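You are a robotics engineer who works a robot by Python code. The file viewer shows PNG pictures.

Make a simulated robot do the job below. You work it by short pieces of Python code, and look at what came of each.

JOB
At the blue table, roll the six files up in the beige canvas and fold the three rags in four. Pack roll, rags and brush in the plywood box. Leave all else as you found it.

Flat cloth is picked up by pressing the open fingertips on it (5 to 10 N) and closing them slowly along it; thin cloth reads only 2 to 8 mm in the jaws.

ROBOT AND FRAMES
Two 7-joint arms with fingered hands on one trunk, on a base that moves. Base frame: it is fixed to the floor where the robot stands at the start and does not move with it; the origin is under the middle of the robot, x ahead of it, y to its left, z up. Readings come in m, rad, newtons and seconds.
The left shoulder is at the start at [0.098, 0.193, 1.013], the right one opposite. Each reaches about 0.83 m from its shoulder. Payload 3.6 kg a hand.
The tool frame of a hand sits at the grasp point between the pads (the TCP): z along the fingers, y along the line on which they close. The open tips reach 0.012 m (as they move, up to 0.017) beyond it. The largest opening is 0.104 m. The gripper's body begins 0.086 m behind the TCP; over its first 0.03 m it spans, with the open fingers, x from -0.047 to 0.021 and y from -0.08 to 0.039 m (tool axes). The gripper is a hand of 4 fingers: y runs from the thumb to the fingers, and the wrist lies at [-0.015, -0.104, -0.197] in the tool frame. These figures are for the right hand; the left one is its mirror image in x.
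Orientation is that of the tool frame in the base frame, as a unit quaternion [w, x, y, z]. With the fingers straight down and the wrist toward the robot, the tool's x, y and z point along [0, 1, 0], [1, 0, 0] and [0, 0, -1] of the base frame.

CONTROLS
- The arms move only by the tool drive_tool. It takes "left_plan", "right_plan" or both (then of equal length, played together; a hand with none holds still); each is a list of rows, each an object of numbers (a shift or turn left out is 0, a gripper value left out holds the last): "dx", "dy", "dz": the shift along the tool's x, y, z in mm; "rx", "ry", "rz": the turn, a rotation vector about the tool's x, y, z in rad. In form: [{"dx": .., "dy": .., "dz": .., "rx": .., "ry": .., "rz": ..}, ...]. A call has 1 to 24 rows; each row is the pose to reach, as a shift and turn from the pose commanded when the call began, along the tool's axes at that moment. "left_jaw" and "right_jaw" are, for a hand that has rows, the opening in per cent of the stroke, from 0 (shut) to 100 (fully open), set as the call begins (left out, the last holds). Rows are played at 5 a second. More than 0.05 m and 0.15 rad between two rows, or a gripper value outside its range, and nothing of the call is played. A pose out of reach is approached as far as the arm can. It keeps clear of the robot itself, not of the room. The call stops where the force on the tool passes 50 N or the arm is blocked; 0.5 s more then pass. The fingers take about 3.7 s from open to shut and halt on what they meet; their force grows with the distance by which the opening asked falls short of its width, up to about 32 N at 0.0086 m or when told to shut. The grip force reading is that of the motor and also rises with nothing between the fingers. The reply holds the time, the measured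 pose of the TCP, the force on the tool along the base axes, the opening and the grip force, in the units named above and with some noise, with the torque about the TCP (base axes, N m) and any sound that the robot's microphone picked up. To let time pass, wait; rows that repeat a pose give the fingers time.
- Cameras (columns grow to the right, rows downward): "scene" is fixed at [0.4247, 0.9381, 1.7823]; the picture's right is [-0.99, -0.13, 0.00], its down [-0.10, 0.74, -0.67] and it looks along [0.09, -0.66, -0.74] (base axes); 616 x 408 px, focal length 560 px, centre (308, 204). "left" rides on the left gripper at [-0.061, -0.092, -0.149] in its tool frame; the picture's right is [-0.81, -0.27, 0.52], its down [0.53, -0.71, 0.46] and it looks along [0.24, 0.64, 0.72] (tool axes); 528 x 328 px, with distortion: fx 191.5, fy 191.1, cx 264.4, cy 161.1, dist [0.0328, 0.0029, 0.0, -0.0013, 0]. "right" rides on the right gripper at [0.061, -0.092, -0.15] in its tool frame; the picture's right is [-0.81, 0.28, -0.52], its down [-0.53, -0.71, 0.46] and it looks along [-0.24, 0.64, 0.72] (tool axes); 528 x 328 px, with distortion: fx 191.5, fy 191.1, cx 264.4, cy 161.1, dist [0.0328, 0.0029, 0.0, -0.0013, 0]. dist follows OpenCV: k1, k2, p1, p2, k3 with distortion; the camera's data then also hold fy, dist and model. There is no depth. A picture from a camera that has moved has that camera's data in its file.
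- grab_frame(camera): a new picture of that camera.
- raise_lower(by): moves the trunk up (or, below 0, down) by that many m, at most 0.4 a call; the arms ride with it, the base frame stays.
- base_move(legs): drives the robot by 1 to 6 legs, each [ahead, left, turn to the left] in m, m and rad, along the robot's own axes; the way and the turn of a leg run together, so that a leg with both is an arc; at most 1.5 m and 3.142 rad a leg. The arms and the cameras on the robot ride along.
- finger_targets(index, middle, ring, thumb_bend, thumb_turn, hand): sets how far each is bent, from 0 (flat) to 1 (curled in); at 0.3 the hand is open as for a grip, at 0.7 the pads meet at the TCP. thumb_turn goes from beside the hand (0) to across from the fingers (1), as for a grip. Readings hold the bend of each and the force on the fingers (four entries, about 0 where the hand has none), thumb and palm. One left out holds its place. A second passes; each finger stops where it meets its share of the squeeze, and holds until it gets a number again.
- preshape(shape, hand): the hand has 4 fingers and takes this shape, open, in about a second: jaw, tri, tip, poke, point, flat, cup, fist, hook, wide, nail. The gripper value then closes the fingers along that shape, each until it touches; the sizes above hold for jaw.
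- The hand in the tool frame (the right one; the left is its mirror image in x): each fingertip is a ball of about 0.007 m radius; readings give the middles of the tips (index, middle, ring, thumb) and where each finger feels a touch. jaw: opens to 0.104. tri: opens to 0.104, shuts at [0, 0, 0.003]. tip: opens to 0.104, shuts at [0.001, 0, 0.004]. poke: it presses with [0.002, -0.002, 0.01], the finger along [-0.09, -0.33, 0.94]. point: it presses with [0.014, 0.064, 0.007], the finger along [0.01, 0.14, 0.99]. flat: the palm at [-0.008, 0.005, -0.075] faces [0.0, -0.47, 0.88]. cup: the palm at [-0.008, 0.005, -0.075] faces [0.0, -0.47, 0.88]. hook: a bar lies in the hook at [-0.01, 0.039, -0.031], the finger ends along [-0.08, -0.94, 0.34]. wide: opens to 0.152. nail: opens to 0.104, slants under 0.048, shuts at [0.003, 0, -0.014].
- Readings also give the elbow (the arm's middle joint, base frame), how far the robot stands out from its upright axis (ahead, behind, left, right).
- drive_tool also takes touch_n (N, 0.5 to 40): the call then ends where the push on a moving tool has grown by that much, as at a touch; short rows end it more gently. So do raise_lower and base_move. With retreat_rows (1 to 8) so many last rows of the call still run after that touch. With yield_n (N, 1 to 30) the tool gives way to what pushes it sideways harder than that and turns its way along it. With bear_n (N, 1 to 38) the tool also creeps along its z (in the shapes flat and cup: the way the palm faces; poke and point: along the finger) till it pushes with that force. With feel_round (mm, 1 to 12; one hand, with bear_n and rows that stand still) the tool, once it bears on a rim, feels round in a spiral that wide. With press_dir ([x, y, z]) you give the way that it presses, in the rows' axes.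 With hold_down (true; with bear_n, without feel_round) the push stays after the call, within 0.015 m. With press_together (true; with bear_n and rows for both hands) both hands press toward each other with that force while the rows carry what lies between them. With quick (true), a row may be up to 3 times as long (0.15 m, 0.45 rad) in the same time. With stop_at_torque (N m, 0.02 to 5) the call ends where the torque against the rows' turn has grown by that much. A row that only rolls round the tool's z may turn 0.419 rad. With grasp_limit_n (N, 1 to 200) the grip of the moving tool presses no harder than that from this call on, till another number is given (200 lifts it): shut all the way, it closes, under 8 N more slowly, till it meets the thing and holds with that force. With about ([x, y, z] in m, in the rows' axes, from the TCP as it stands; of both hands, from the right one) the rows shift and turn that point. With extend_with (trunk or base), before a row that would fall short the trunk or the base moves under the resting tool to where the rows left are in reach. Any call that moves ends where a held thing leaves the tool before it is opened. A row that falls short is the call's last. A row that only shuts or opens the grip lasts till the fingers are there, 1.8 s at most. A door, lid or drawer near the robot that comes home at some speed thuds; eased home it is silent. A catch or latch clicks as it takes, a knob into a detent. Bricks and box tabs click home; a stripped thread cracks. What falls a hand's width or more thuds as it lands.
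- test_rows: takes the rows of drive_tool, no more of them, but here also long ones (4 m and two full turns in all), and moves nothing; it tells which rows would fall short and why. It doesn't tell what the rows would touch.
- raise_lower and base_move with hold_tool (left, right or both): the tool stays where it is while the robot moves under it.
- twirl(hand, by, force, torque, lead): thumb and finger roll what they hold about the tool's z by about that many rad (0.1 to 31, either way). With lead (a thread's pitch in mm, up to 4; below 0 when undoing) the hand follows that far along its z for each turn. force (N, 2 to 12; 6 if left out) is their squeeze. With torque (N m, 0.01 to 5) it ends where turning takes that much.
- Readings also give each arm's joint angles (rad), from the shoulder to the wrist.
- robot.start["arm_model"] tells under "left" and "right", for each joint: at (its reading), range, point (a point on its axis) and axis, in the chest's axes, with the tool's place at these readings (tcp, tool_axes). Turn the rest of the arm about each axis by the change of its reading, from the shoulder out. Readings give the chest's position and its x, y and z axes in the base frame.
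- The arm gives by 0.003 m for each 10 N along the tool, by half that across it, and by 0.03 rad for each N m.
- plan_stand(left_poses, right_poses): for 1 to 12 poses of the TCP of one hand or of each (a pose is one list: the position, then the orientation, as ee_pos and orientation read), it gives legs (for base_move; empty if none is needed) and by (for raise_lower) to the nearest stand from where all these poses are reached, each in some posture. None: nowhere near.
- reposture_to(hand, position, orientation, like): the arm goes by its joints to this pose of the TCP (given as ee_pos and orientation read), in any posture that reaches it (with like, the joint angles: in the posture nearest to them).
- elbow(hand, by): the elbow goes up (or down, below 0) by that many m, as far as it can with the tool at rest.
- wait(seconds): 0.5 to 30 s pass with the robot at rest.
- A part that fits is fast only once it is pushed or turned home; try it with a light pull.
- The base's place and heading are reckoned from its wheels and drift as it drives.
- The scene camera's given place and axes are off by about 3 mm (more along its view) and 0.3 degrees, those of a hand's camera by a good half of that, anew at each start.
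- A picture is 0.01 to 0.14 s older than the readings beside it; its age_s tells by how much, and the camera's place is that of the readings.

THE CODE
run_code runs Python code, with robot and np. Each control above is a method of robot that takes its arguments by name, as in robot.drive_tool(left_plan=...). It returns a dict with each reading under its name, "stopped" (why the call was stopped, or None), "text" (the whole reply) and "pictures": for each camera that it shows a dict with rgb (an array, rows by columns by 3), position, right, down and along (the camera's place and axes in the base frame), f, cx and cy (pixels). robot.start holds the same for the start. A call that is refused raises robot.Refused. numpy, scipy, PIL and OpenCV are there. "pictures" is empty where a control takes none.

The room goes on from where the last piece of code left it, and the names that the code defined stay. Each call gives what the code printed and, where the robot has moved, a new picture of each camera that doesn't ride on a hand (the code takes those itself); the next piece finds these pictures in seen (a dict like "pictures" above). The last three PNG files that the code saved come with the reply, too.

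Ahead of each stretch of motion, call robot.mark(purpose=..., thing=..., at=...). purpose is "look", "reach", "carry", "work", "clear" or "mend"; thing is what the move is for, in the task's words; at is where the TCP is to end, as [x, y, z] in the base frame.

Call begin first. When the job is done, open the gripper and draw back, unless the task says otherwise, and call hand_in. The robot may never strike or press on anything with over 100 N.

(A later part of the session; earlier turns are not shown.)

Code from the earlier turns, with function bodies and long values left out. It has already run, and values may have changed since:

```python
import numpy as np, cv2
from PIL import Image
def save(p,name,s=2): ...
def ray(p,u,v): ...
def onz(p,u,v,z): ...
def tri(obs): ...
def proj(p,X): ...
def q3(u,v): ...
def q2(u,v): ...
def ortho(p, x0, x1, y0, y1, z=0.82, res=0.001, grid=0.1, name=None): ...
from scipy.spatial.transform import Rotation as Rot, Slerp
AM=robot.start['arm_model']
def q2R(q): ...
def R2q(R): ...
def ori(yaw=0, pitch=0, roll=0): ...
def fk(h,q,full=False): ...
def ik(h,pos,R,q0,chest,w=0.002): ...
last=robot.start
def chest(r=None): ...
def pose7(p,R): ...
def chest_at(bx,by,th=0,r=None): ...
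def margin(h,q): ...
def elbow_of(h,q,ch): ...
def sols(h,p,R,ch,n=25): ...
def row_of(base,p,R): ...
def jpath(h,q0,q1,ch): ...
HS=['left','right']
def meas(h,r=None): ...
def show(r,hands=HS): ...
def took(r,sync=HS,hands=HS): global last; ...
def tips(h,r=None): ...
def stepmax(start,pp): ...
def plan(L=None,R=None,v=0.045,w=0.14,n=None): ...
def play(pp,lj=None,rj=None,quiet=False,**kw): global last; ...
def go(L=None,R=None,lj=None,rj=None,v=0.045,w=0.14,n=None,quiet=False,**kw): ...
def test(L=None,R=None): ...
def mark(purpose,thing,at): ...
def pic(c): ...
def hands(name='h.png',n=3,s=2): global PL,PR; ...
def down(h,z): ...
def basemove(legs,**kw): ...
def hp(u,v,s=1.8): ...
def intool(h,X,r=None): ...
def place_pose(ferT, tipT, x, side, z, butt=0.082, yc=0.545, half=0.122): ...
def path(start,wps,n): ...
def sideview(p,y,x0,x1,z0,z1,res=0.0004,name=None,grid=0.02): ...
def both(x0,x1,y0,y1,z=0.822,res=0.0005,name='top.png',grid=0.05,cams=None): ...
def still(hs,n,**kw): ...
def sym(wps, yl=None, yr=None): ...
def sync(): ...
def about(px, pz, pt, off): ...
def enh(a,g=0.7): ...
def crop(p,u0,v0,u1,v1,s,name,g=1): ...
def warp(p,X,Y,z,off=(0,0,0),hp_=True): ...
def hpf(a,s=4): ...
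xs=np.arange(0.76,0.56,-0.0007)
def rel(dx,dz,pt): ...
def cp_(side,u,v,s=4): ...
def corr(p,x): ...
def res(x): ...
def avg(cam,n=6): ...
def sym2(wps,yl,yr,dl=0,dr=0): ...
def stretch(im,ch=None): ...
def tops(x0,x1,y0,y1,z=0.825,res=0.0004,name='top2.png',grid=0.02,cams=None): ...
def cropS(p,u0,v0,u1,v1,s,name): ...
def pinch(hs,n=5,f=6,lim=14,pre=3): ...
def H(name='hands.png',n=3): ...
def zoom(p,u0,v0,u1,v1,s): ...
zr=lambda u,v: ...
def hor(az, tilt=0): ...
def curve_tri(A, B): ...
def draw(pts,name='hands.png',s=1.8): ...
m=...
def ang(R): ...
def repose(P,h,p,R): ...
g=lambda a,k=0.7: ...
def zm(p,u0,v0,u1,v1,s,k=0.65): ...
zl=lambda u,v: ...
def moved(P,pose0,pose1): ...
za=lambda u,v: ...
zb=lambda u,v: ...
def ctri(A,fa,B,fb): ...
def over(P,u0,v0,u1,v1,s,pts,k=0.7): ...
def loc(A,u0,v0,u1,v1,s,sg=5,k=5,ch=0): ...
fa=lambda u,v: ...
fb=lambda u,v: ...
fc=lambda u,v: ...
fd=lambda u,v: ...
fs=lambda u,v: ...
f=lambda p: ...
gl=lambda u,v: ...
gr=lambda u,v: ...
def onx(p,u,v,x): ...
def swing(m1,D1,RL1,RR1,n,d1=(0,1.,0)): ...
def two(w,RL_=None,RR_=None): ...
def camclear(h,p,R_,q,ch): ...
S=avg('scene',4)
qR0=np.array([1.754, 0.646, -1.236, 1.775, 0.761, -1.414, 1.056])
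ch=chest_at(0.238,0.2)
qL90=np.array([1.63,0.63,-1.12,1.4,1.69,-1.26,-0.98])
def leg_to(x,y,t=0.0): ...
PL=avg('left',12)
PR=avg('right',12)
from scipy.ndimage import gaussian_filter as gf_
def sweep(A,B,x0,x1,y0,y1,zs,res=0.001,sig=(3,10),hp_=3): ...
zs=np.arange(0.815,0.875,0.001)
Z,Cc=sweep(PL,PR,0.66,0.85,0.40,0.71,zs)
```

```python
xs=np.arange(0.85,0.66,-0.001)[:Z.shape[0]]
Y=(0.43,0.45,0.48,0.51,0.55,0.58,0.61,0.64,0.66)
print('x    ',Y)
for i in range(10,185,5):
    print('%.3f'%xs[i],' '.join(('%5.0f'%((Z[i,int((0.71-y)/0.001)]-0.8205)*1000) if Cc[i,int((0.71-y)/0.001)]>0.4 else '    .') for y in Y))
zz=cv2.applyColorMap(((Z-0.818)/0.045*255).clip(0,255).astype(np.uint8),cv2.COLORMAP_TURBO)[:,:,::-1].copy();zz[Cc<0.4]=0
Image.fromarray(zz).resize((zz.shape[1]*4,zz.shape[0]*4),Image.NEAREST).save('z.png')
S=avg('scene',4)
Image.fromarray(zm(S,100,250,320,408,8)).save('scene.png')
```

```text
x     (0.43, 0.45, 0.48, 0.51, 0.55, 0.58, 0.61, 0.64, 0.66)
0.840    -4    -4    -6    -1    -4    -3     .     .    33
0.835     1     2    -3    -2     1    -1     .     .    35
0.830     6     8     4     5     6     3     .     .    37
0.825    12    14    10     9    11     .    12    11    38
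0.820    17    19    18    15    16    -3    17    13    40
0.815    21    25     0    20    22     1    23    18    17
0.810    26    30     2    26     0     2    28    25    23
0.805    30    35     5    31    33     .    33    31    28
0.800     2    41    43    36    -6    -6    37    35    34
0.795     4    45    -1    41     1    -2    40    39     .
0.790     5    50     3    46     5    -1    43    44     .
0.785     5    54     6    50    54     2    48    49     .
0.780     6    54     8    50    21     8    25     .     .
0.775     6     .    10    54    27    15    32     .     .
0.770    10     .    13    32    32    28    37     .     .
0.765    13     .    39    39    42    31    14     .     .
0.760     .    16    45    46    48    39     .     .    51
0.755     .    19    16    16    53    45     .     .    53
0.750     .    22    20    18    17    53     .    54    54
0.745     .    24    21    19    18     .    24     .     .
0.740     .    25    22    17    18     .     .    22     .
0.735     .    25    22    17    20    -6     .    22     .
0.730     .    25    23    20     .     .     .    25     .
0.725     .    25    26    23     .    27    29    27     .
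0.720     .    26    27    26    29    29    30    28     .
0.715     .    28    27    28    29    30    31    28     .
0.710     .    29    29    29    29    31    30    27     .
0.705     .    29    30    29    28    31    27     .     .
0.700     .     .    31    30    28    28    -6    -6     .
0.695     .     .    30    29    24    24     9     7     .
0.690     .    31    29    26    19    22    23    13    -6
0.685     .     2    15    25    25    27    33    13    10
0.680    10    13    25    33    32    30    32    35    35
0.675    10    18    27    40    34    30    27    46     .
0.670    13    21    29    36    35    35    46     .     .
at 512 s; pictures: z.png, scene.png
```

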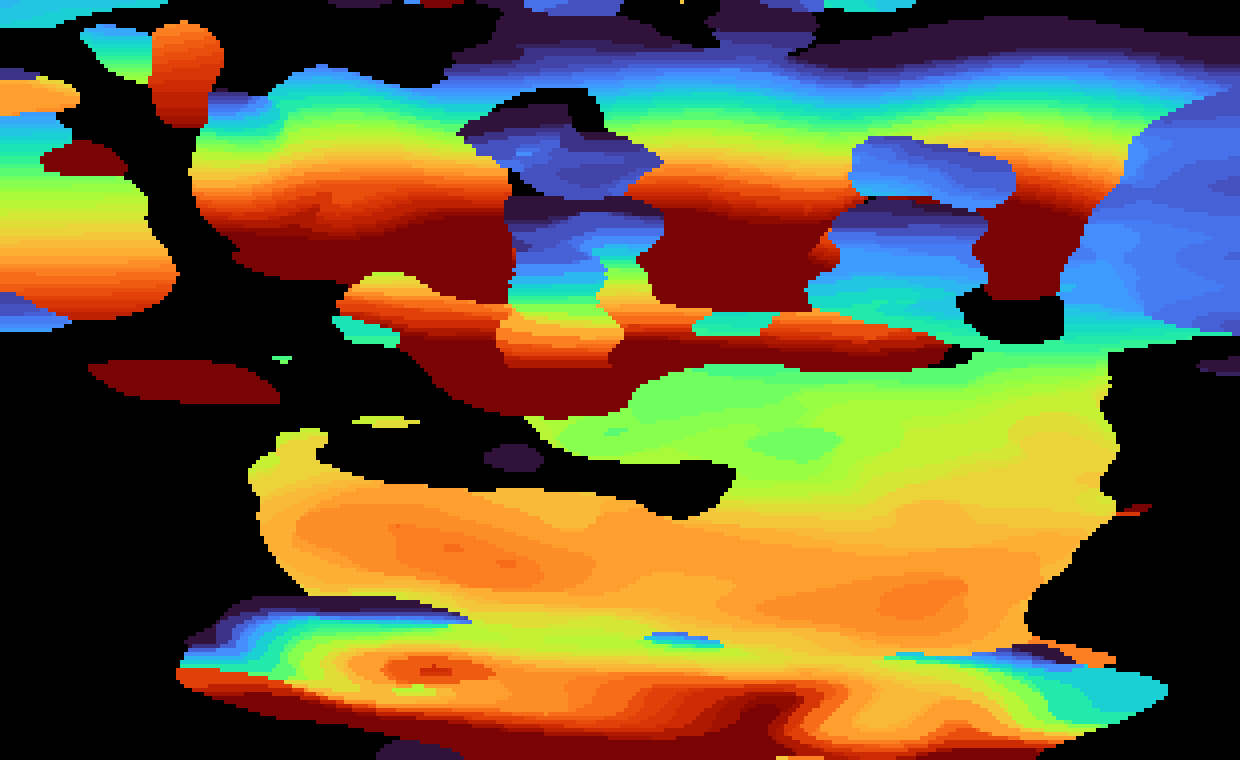

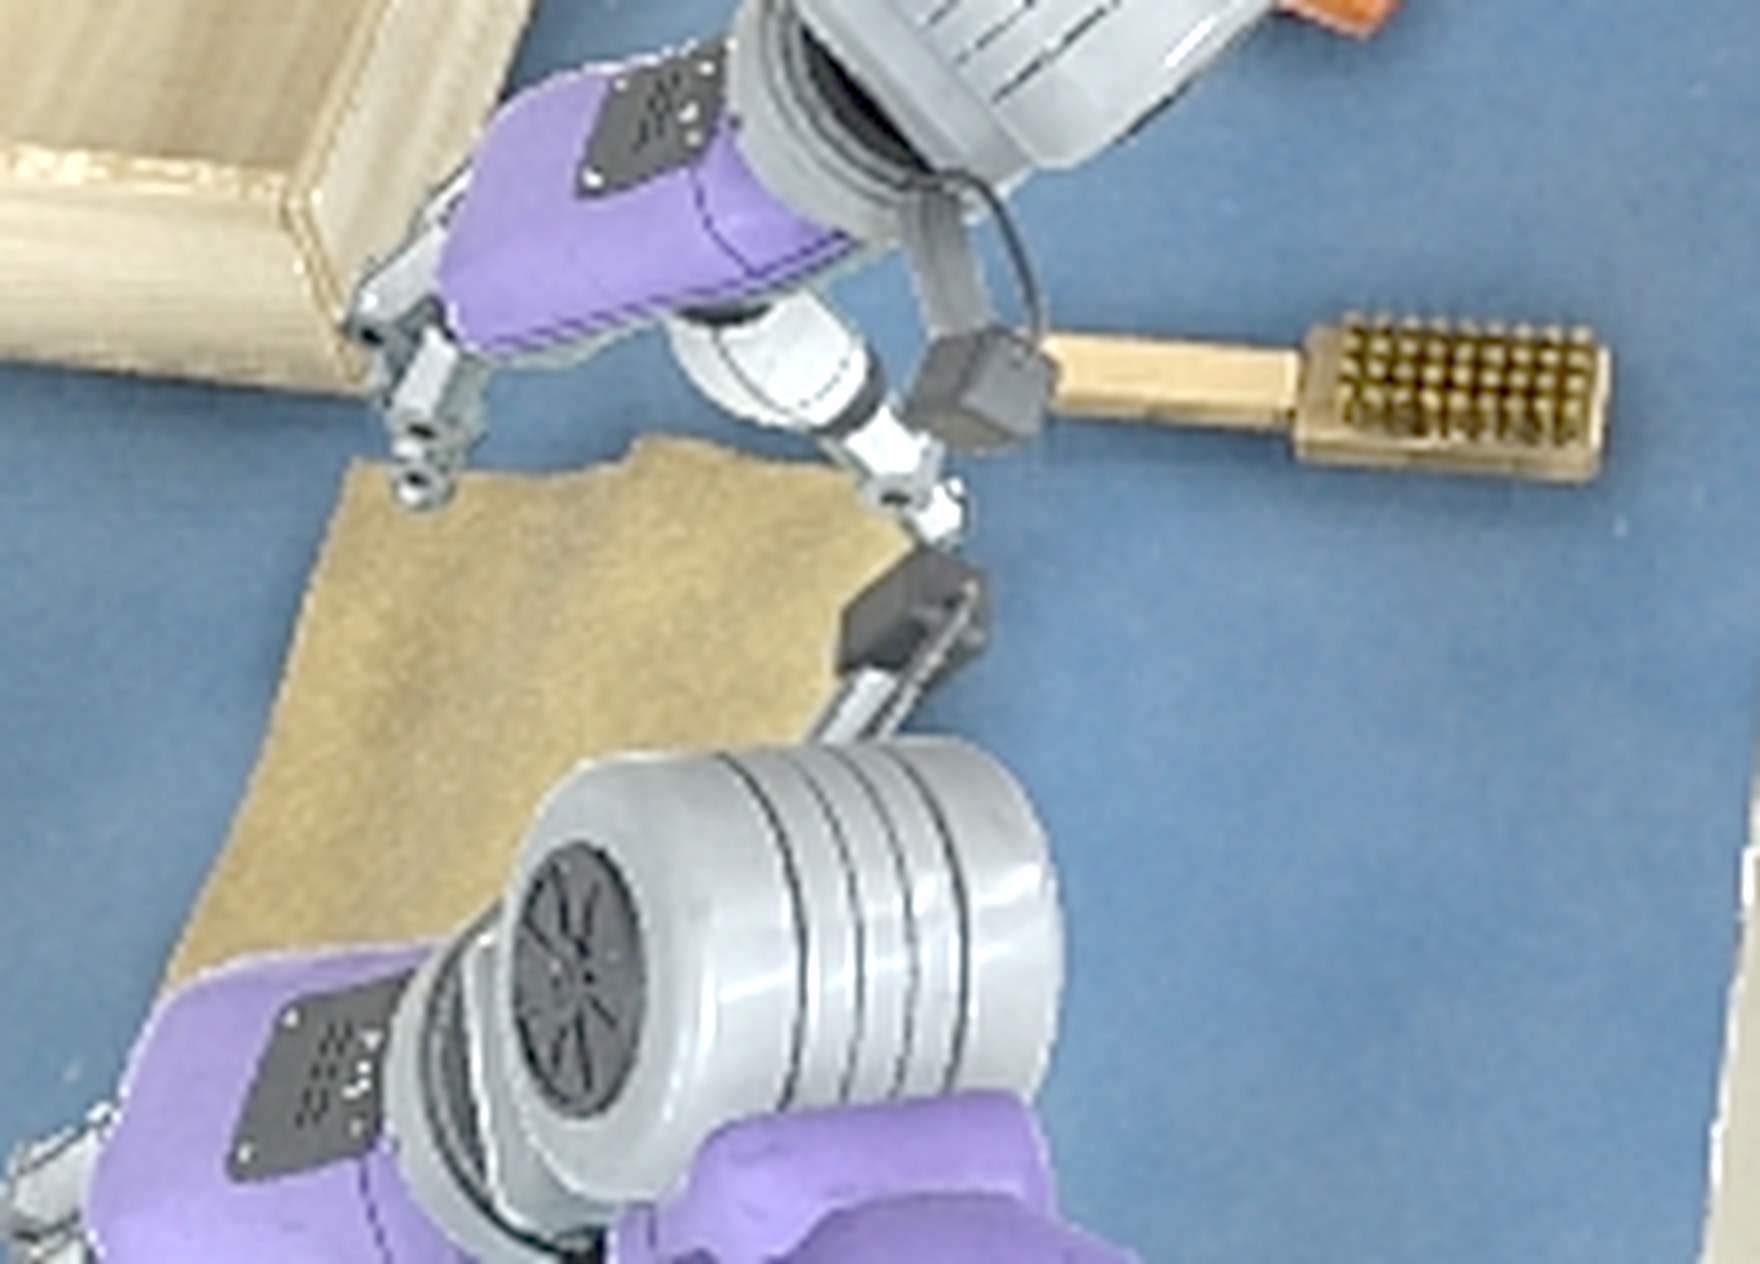

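```python
Rr=ori(-3.5,0)
pl=np.array([0.7275,0.632,0.8338]);pr=np.array([0.7170,0.460,0.8338])
mark('reach','roll',pl)
go(L=[(pl+[0,0,0.04],Rr),(pl,Rr)],R=[(pr+[0,0,0.04],Rr),(pr,Rr)],lj=100,rj=100,v=0.015)
print(last['left_fingertips'],last['right_fingertips'])
H()
```

```text
t 513.9 stopped: None
  left [0.7276 0.6328 0.8339] ypr [-3.3 -0.2 -0. ] F [0.5, 0.0, 0.3] w 0.0966 gf 0.0 ff [0.0, 0.0, 0.0, 0.0, 0.1, 0.0] q [ 1.62  0.6  -1.26  1.76  0.63 -1.33  1.06]
  right [0.7168 0.4605 0.834 ] ypr [-3.3 -0.1  0.1] F [0.3, 0.0, -0.5] w 0.098 gf 0.1 ff [0.1, 0.0, 0.0, 0.0, 0.0, 0.0] q [ 1.65  0.61 -1.31  1.81  0.61 -1.41  1.23]
   left joints allow a turn about the tool's z of: [2.269, -2.269] | right joints allow a turn about the tool's z of: [2.269, -2.443] | stops so far: 1
[[-0.0057, 0.0566, 0.0026], [0.0109, 0.0584, 0.004], [0.0271, 0.0604, 0.0005], [-0.0001, -0.0583, 0.0016]] [[0.0064, 0.0575, 0.003], [-0.0108, 0.0596, 0.0032], [-0.0283, 0.0606, 0.0002], [-0.0003, -0.0587, 0.0007]]
at 515 s; pictures: scene, hands.png
```

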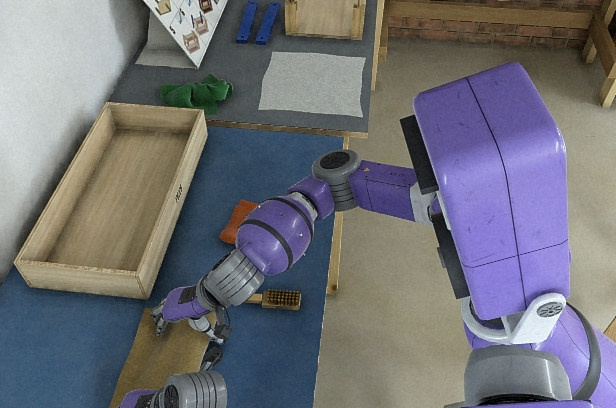

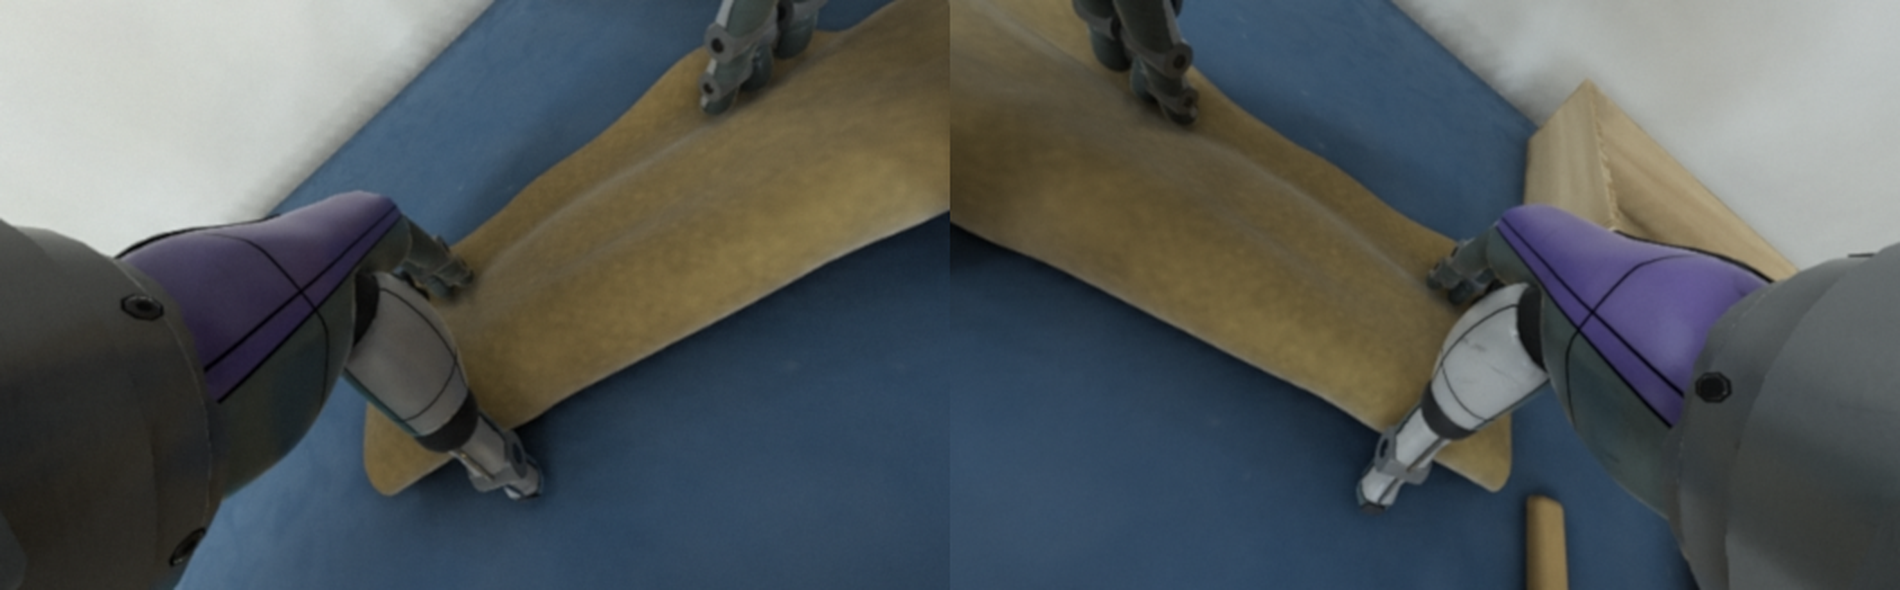

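```python
pl[2]=pr[2]=0.833
r=go(L=[(pl,Rr)],R=[(pr,Rr)],lj=0,rj=0,n=11,grasp_limit_n=12)
print(last['left_fingertips'],last['right_fingertips'])
H()
```

```text
t 523.6 stopped: None
  left [0.7271 0.6319 0.8355] ypr [-3.6  0.2 -0.1] F [0.1, -0.6, 4.2] w 0.0166 gf 12.1 ff [0.1, 0.1, 0.0, 0.0, 0.0, 0.0] q [ 1.62  0.6  -1.26  1.77  0.63 -1.33  1.06]
  right [0.7161 0.461  0.837 ] ypr [-3.4 -0.2  0.1] F [-0.1, 0.9, 6.7] w 0.0411 gf 12.1 ff [0.0, 0.1, 0.0, 0.1, 11.1, 0.0] q [ 1.66  0.61 -1.31  1.81  0.62 -1.41  1.22]
   left joints allow a turn about the tool's z of: [2.269, -2.269] | right joints allow a turn about the tool's z of: [2.269, -2.443] | stops so far: 1
[[-0.0048, 0.0263, 0.0024], [0.0123, 0.0046, 0.0063], [0.0276, 0.0088, 0.0], [0.0005, -0.0138, 0.0011]] [[0.0046, 0.0016, 0.0042], [-0.0111, -0.0008, 0.0037], [-0.0276, -0.0022, -0.0015], [0.0015, -0.0549, 0.0026]]
at 525 s; pictures: scene, hands.png
```

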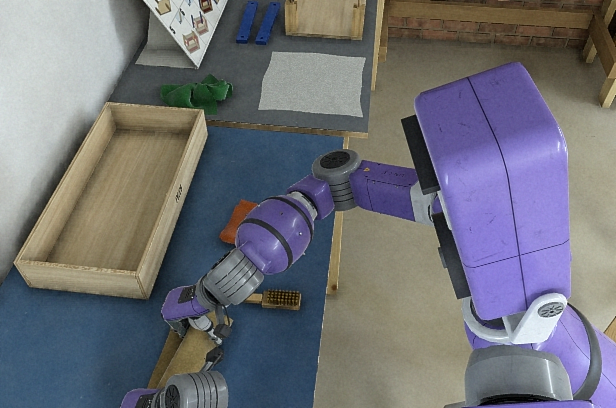

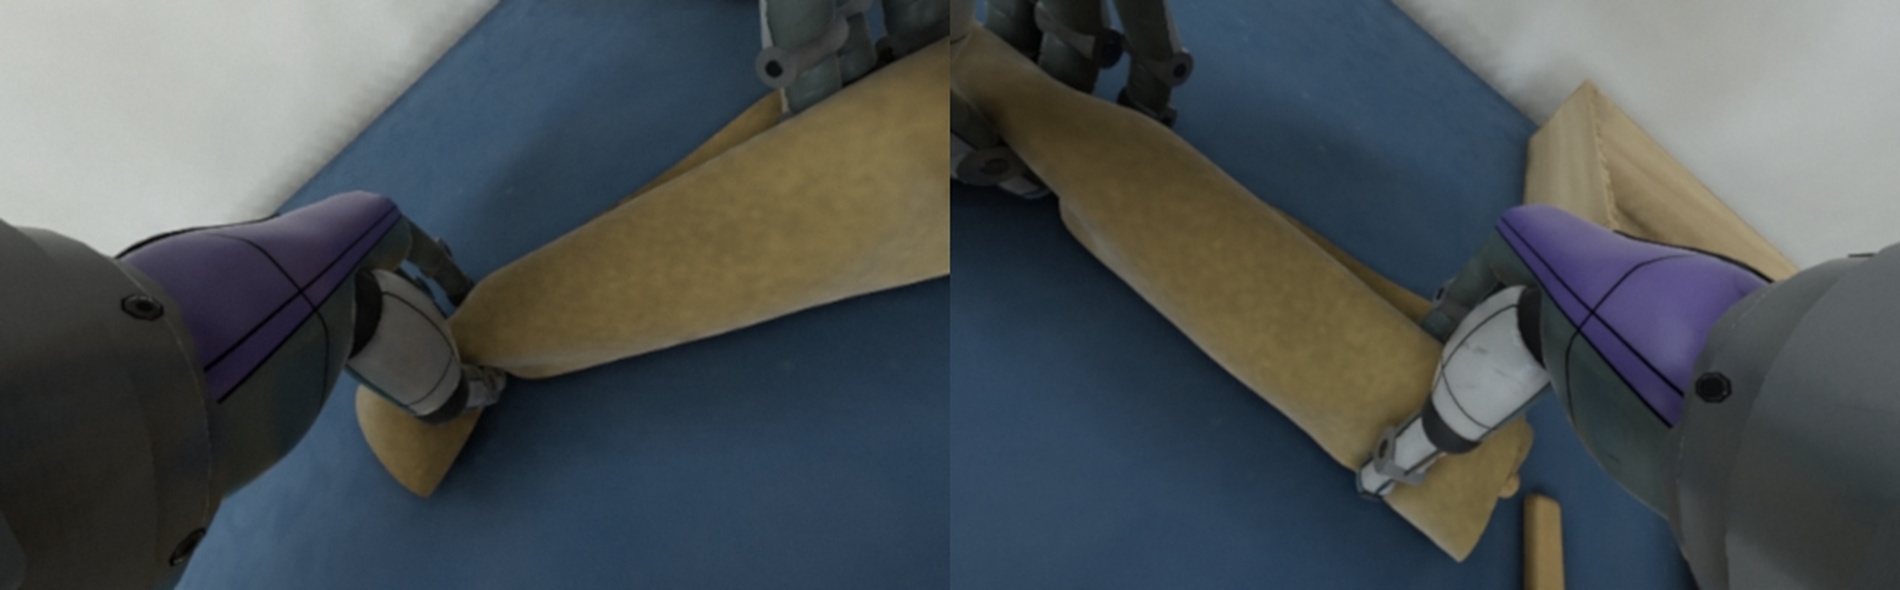

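```python
PL=avg('left',8);PR=avg('right',8);S=avg('scene',6)
a=zm(PR,200,160,360,328,5); b=zm(PR,0,0,180,168,5)
Image.fromarray(np.hstack([a,b]).astype(np.uint8)).save('z.png')
Image.fromarray(zm(S,120,270,300,408,8)).save('scene.png')
tops(0.62,0.84,0.36,0.73,z=0.845,res=0.0004)
print(last['text'])
```

```text
t: 523.6
left_ee_pos: [0.7271, 0.6319, 0.8355]
left_orientation: [0.002, 0.729, 0.685, 0.001]
left_ft_force: [0.1, -0.6, 4.2]
left_wrist_torque: [-0.03, 0.01, -0.13]
left_grip_width: 0.0166
left_grip_force: 12.1
left_shape: jaw
left_bend: [0.56, 0.7, 0.69, 0.63, 1.0]
left_finger forces: [0.1, 0.1, 0.0, 0.0, 0.0, 0.0]
left_fingertips: [[-0.0048, 0.0263, 0.0024], [0.0123, 0.0046, 0.0063], [0.0276, 0.0088, 0.0], [0.0005, -0.0138, 0.0011]]
left_joint angles: [1.621, 0.602, -1.257, 1.766, 0.63, -1.33, 1.063]
left_elbow: [0.465, 0.895, 1.015]
right_ee_pos: [0.7161, 0.461, 0.837]
right_orientation: [-0.002, 0.728, 0.686, -0.001]
right_ft_force: [-0.1, 0.9, 6.7]
right_wrist_torque: [0.02, 0.26, -0.07]
right_grip_width: 0.0411
right_grip_force: 12.1
right_shape: jaw
right_bend: [0.71, 0.72, 0.72, 0.3, 0.98]
right_finger forces: [0.0, 0.1, 0.0, 0.1, 11.1, 0.0]
right_fingertips: [[0.0046, 0.0016, 0.0042], [-0.0111, -0.0008, 0.0037], [-0.0276, -0.0022, -0.0015], [0.0015, -0.0549, 0.0026]]
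right_touch: [-, -, -, [0.0003, -0.0498, 0.0049]]
right_joint angles: [1.656, 0.606, -1.311, 1.806, 0.618, -1.414, 1.222]
right_elbow: [0.467, 0.202, 1.022]
left joints allow a turn about the tool's z of: [2.269, -2.269]
right joints allow a turn about the tool's z of: [2.269, -2.443]
trunk travel left (down, up): [-0.367, 0.169]
robot x, y, heading: [0.14, 0.548, 0.002]
stands out: [0.64, 0.27, 0.42, 0.42]
chest position: [0.2008, 0.5492, 1.1441]
chest axes: [[0.8611, -0.0016, -0.5084], [0.0019, 1.0, -0.0001], [0.5084, -0.0009, 0.8611]]
stops so far: 1
at 525 s; pictures: z.png, scene.png, top2.png
```

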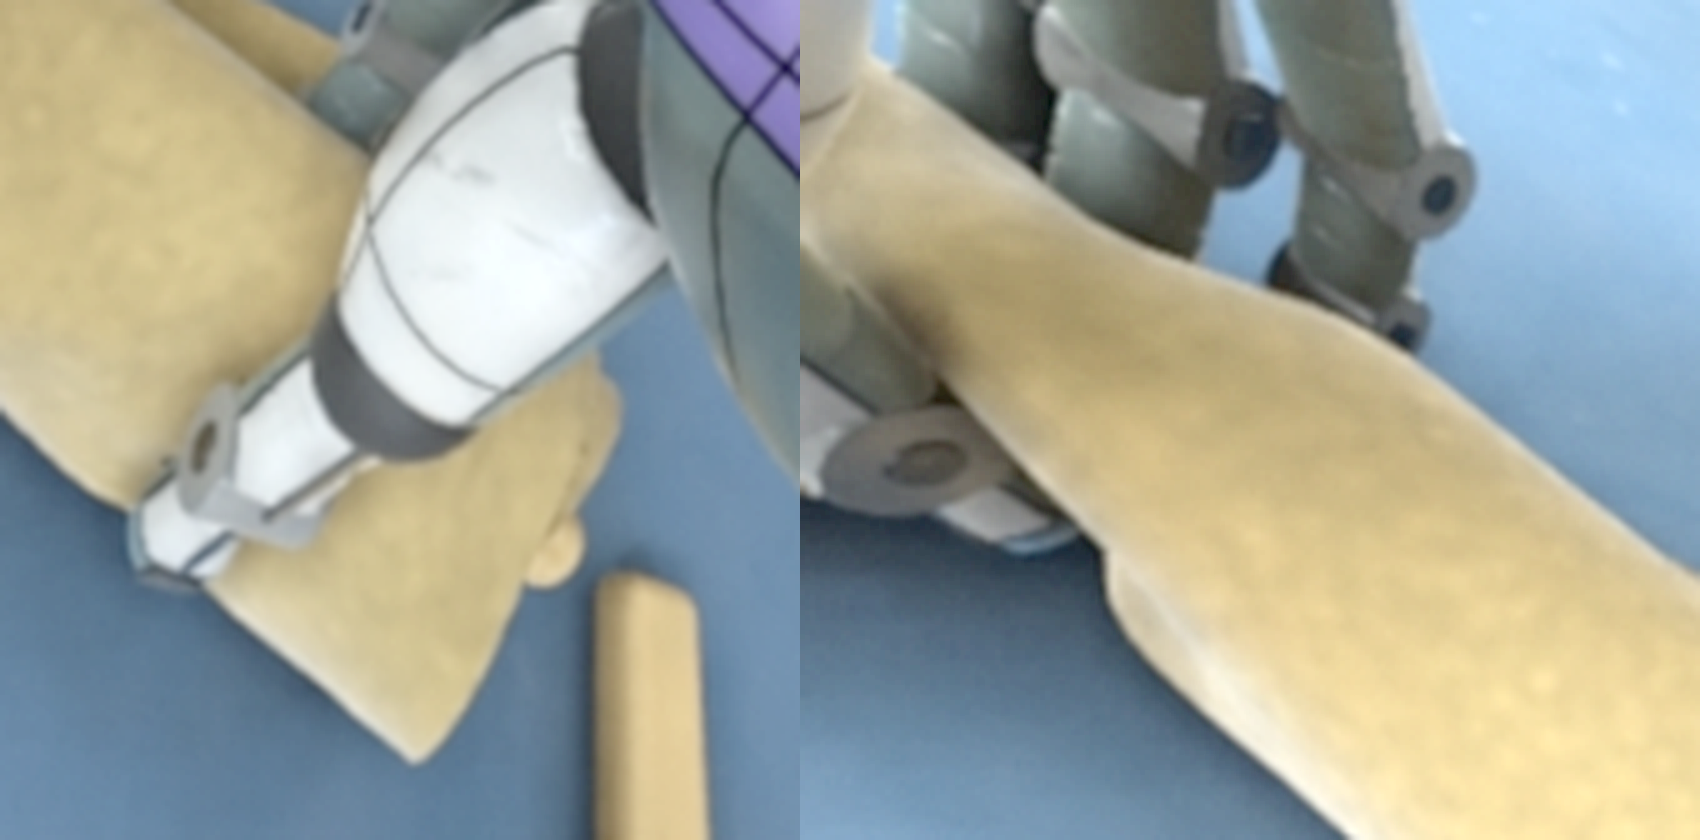

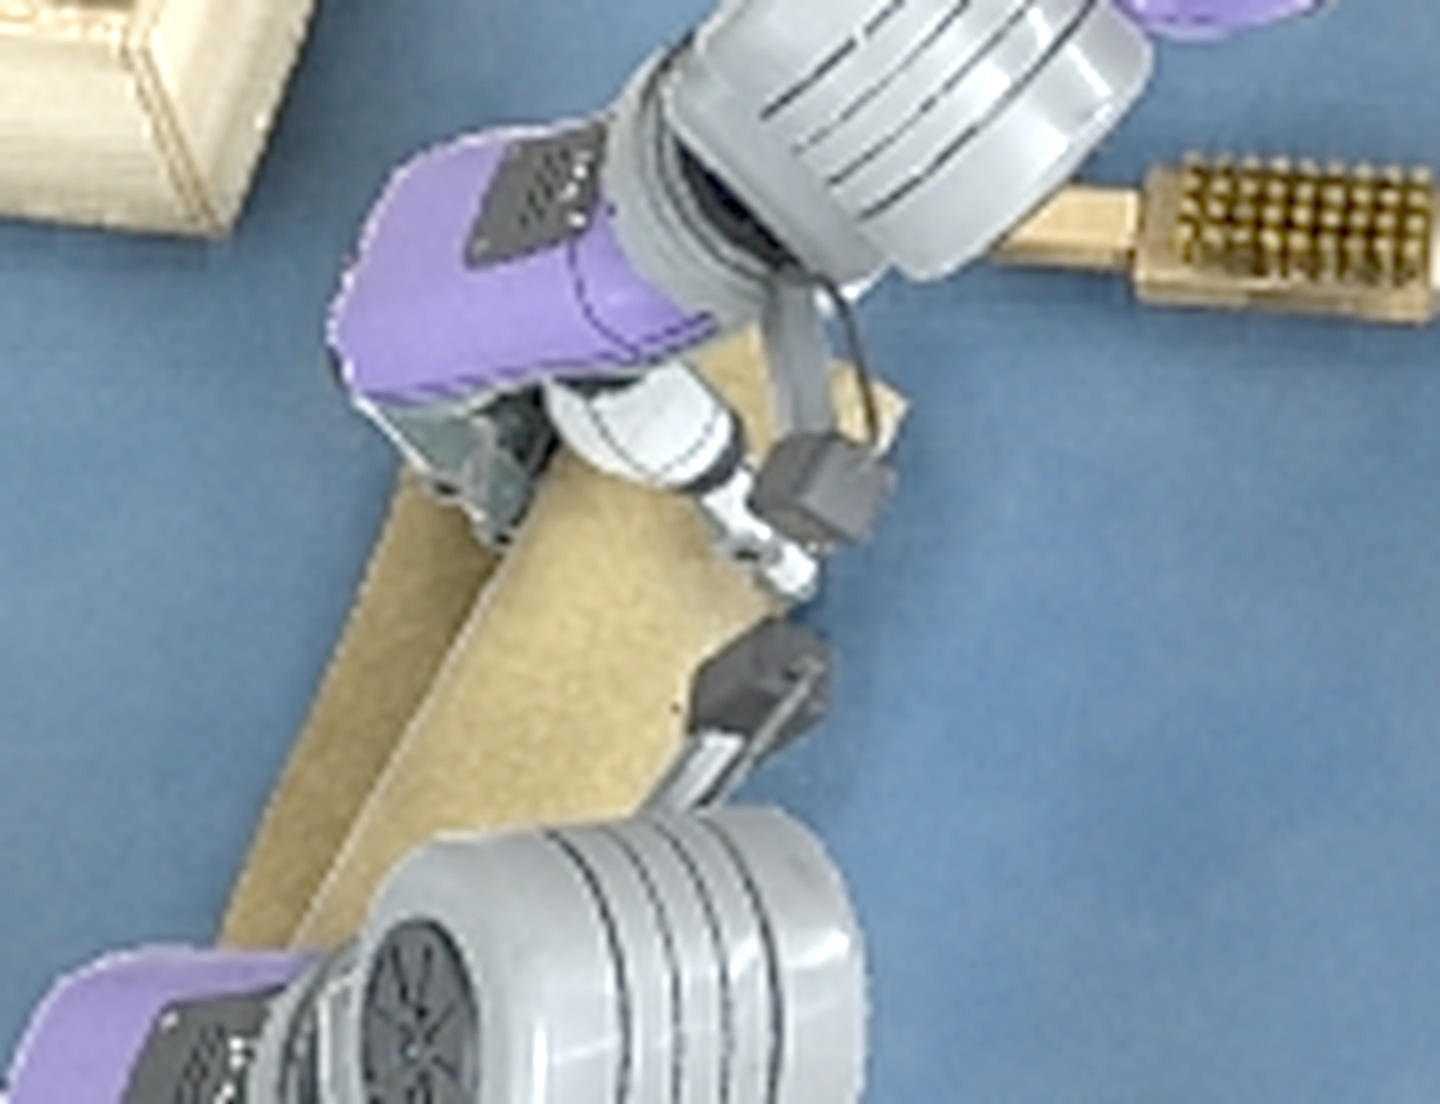

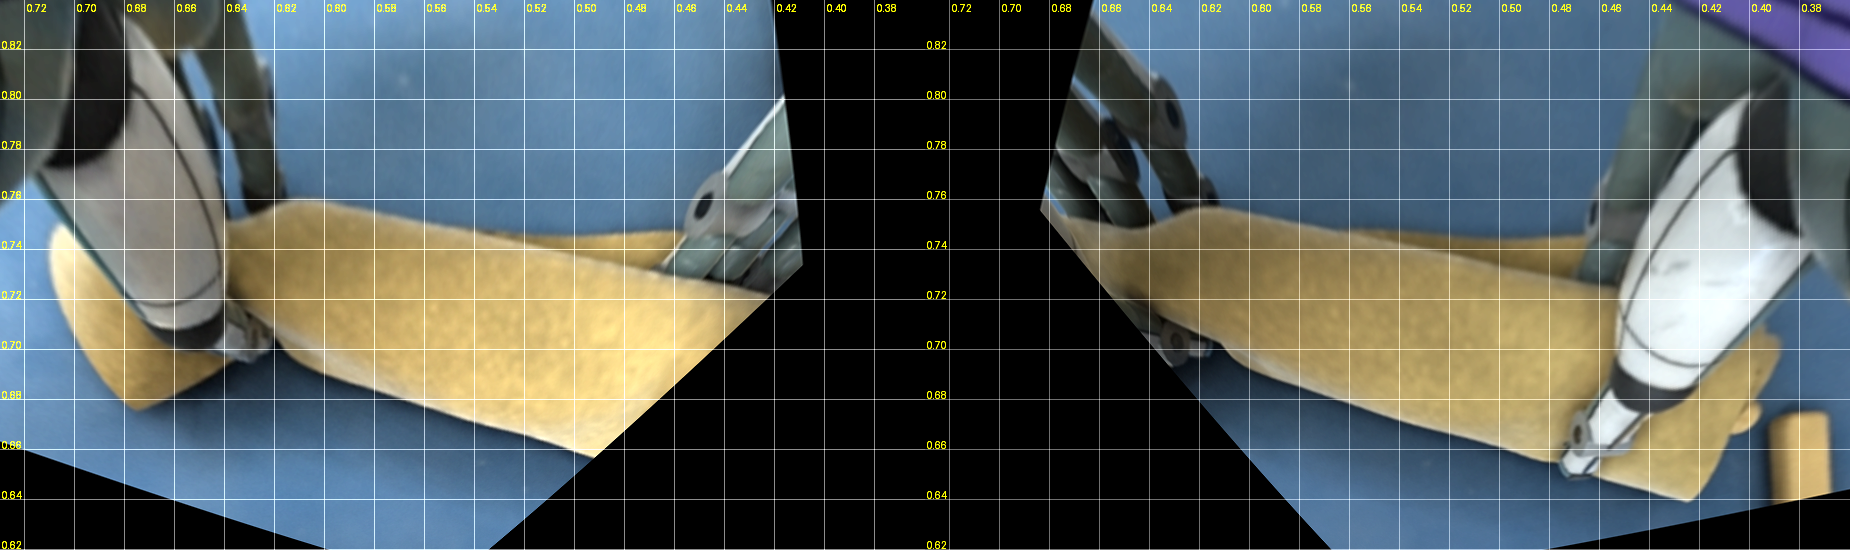

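```python
mark('carry','roll',[1.0,0.29,0.85])
F0={h:np.array(last[h+'_ft_force']) for h in HS}
go(L=[(pl+[0,0,0.045],Rr)],R=[(pr+[0.012,0,0.046],Rr)],v=0.008)
print(last['left_fingertips'],last['right_fingertips'],last['left_wrist_torque'],last['right_wrist_torque'])
H()
```

```text
t 527.0 stopped: stopped in row 8 (right hand): the held thing left the tool; the commanded pose is now the measured one
  left [0.7273 0.6322 0.8783] ypr [-3.5 -0.   0. ] F [0.4, 0.1, -1.4] w 0.0133 gf 12.3 ff [0.1, 0.0, 0.1, 0.0, 0.0, 0.0] q [ 1.7   0.61 -1.23  1.8   0.71 -1.41  1.05]
  right [0.7287 0.4606 0.8796] ypr [-3.3 -0.   0.2] F [0.4, 0.2, -0.4] w 0.0381 gf 0.1 ff [0.0, 0.1, 0.1, 0.0, 0.0, 0.1] q [ 1.75  0.6  -1.28  1.8   0.7  -1.46  1.18]
   left joints allow a turn about the tool's z of: [2.269, -0.698] | right joints allow a turn about the tool's z of: [2.094, -2.443] | stops so far: 1 | stopped in row 8 (right hand): the held thing left the tool; the commanded pose is now the measured one
[[-0.0044, 0.0235, 0.0027], [0.0125, 0.0032, 0.0058], [0.0286, 0.0067, 0.001], [-0.0018, -0.0096, 0.001]] [[0.006, -0.0034, 0.0016], [-0.0111, -0.0028, 0.003], [-0.0269, -0.0002, -0.0004], [0.0007, -0.0437, 0.0042]] [-0.04, 0.16, -0.12] [-0.02, 0.03, -0.02]
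at 528 s; pictures: scene, hands.png
```

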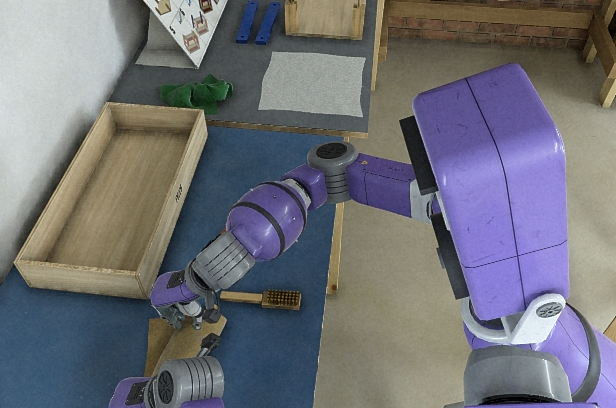

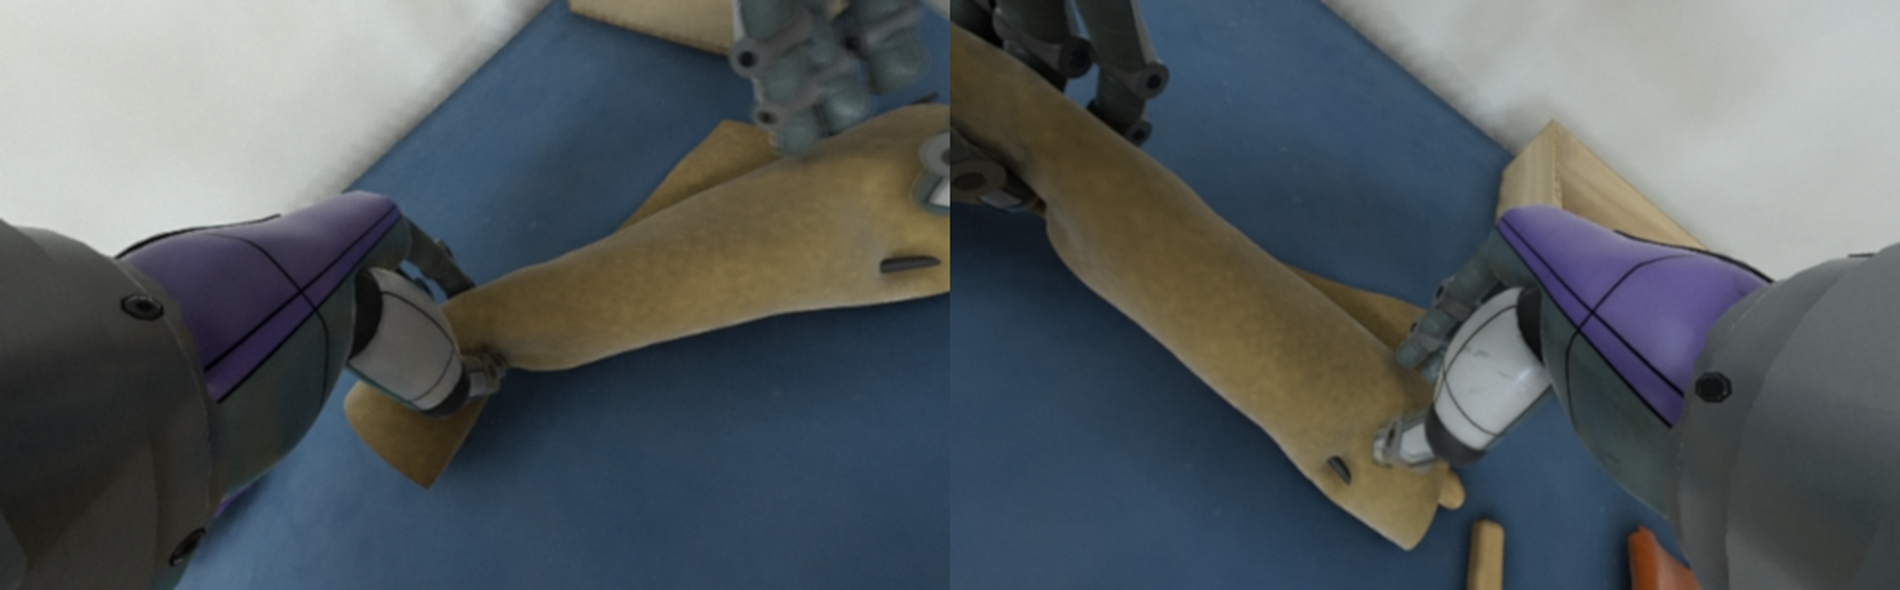

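```python
PL=avg('left',10);PR=avg('right',10);S=avg('scene',6)
a=zm(PL,400,30,528,190,6); b=zm(PR,160,168,310,328,6)
Image.fromarray(np.hstack([a,b]).astype(np.uint8)).save('z.png')
Image.fromarray(zm(S,120,270,300,408,8)).save('scene.png')
tops(0.62,0.84,0.36,0.73,z=0.84,res=0.0004)
print(tri([hp(881,267),hp(1331,461)]),tri([hp(940,260),hp(1349,482)]))
```

```text
(array([0.6766, 0.4764, 0.8476]), [0.0008, 0.0008]) (array([0.6707, 0.4637, 0.8457]), [0.0001, 0.0001])
at 528 s; pictures: z.png, scene.png, top2.png
```

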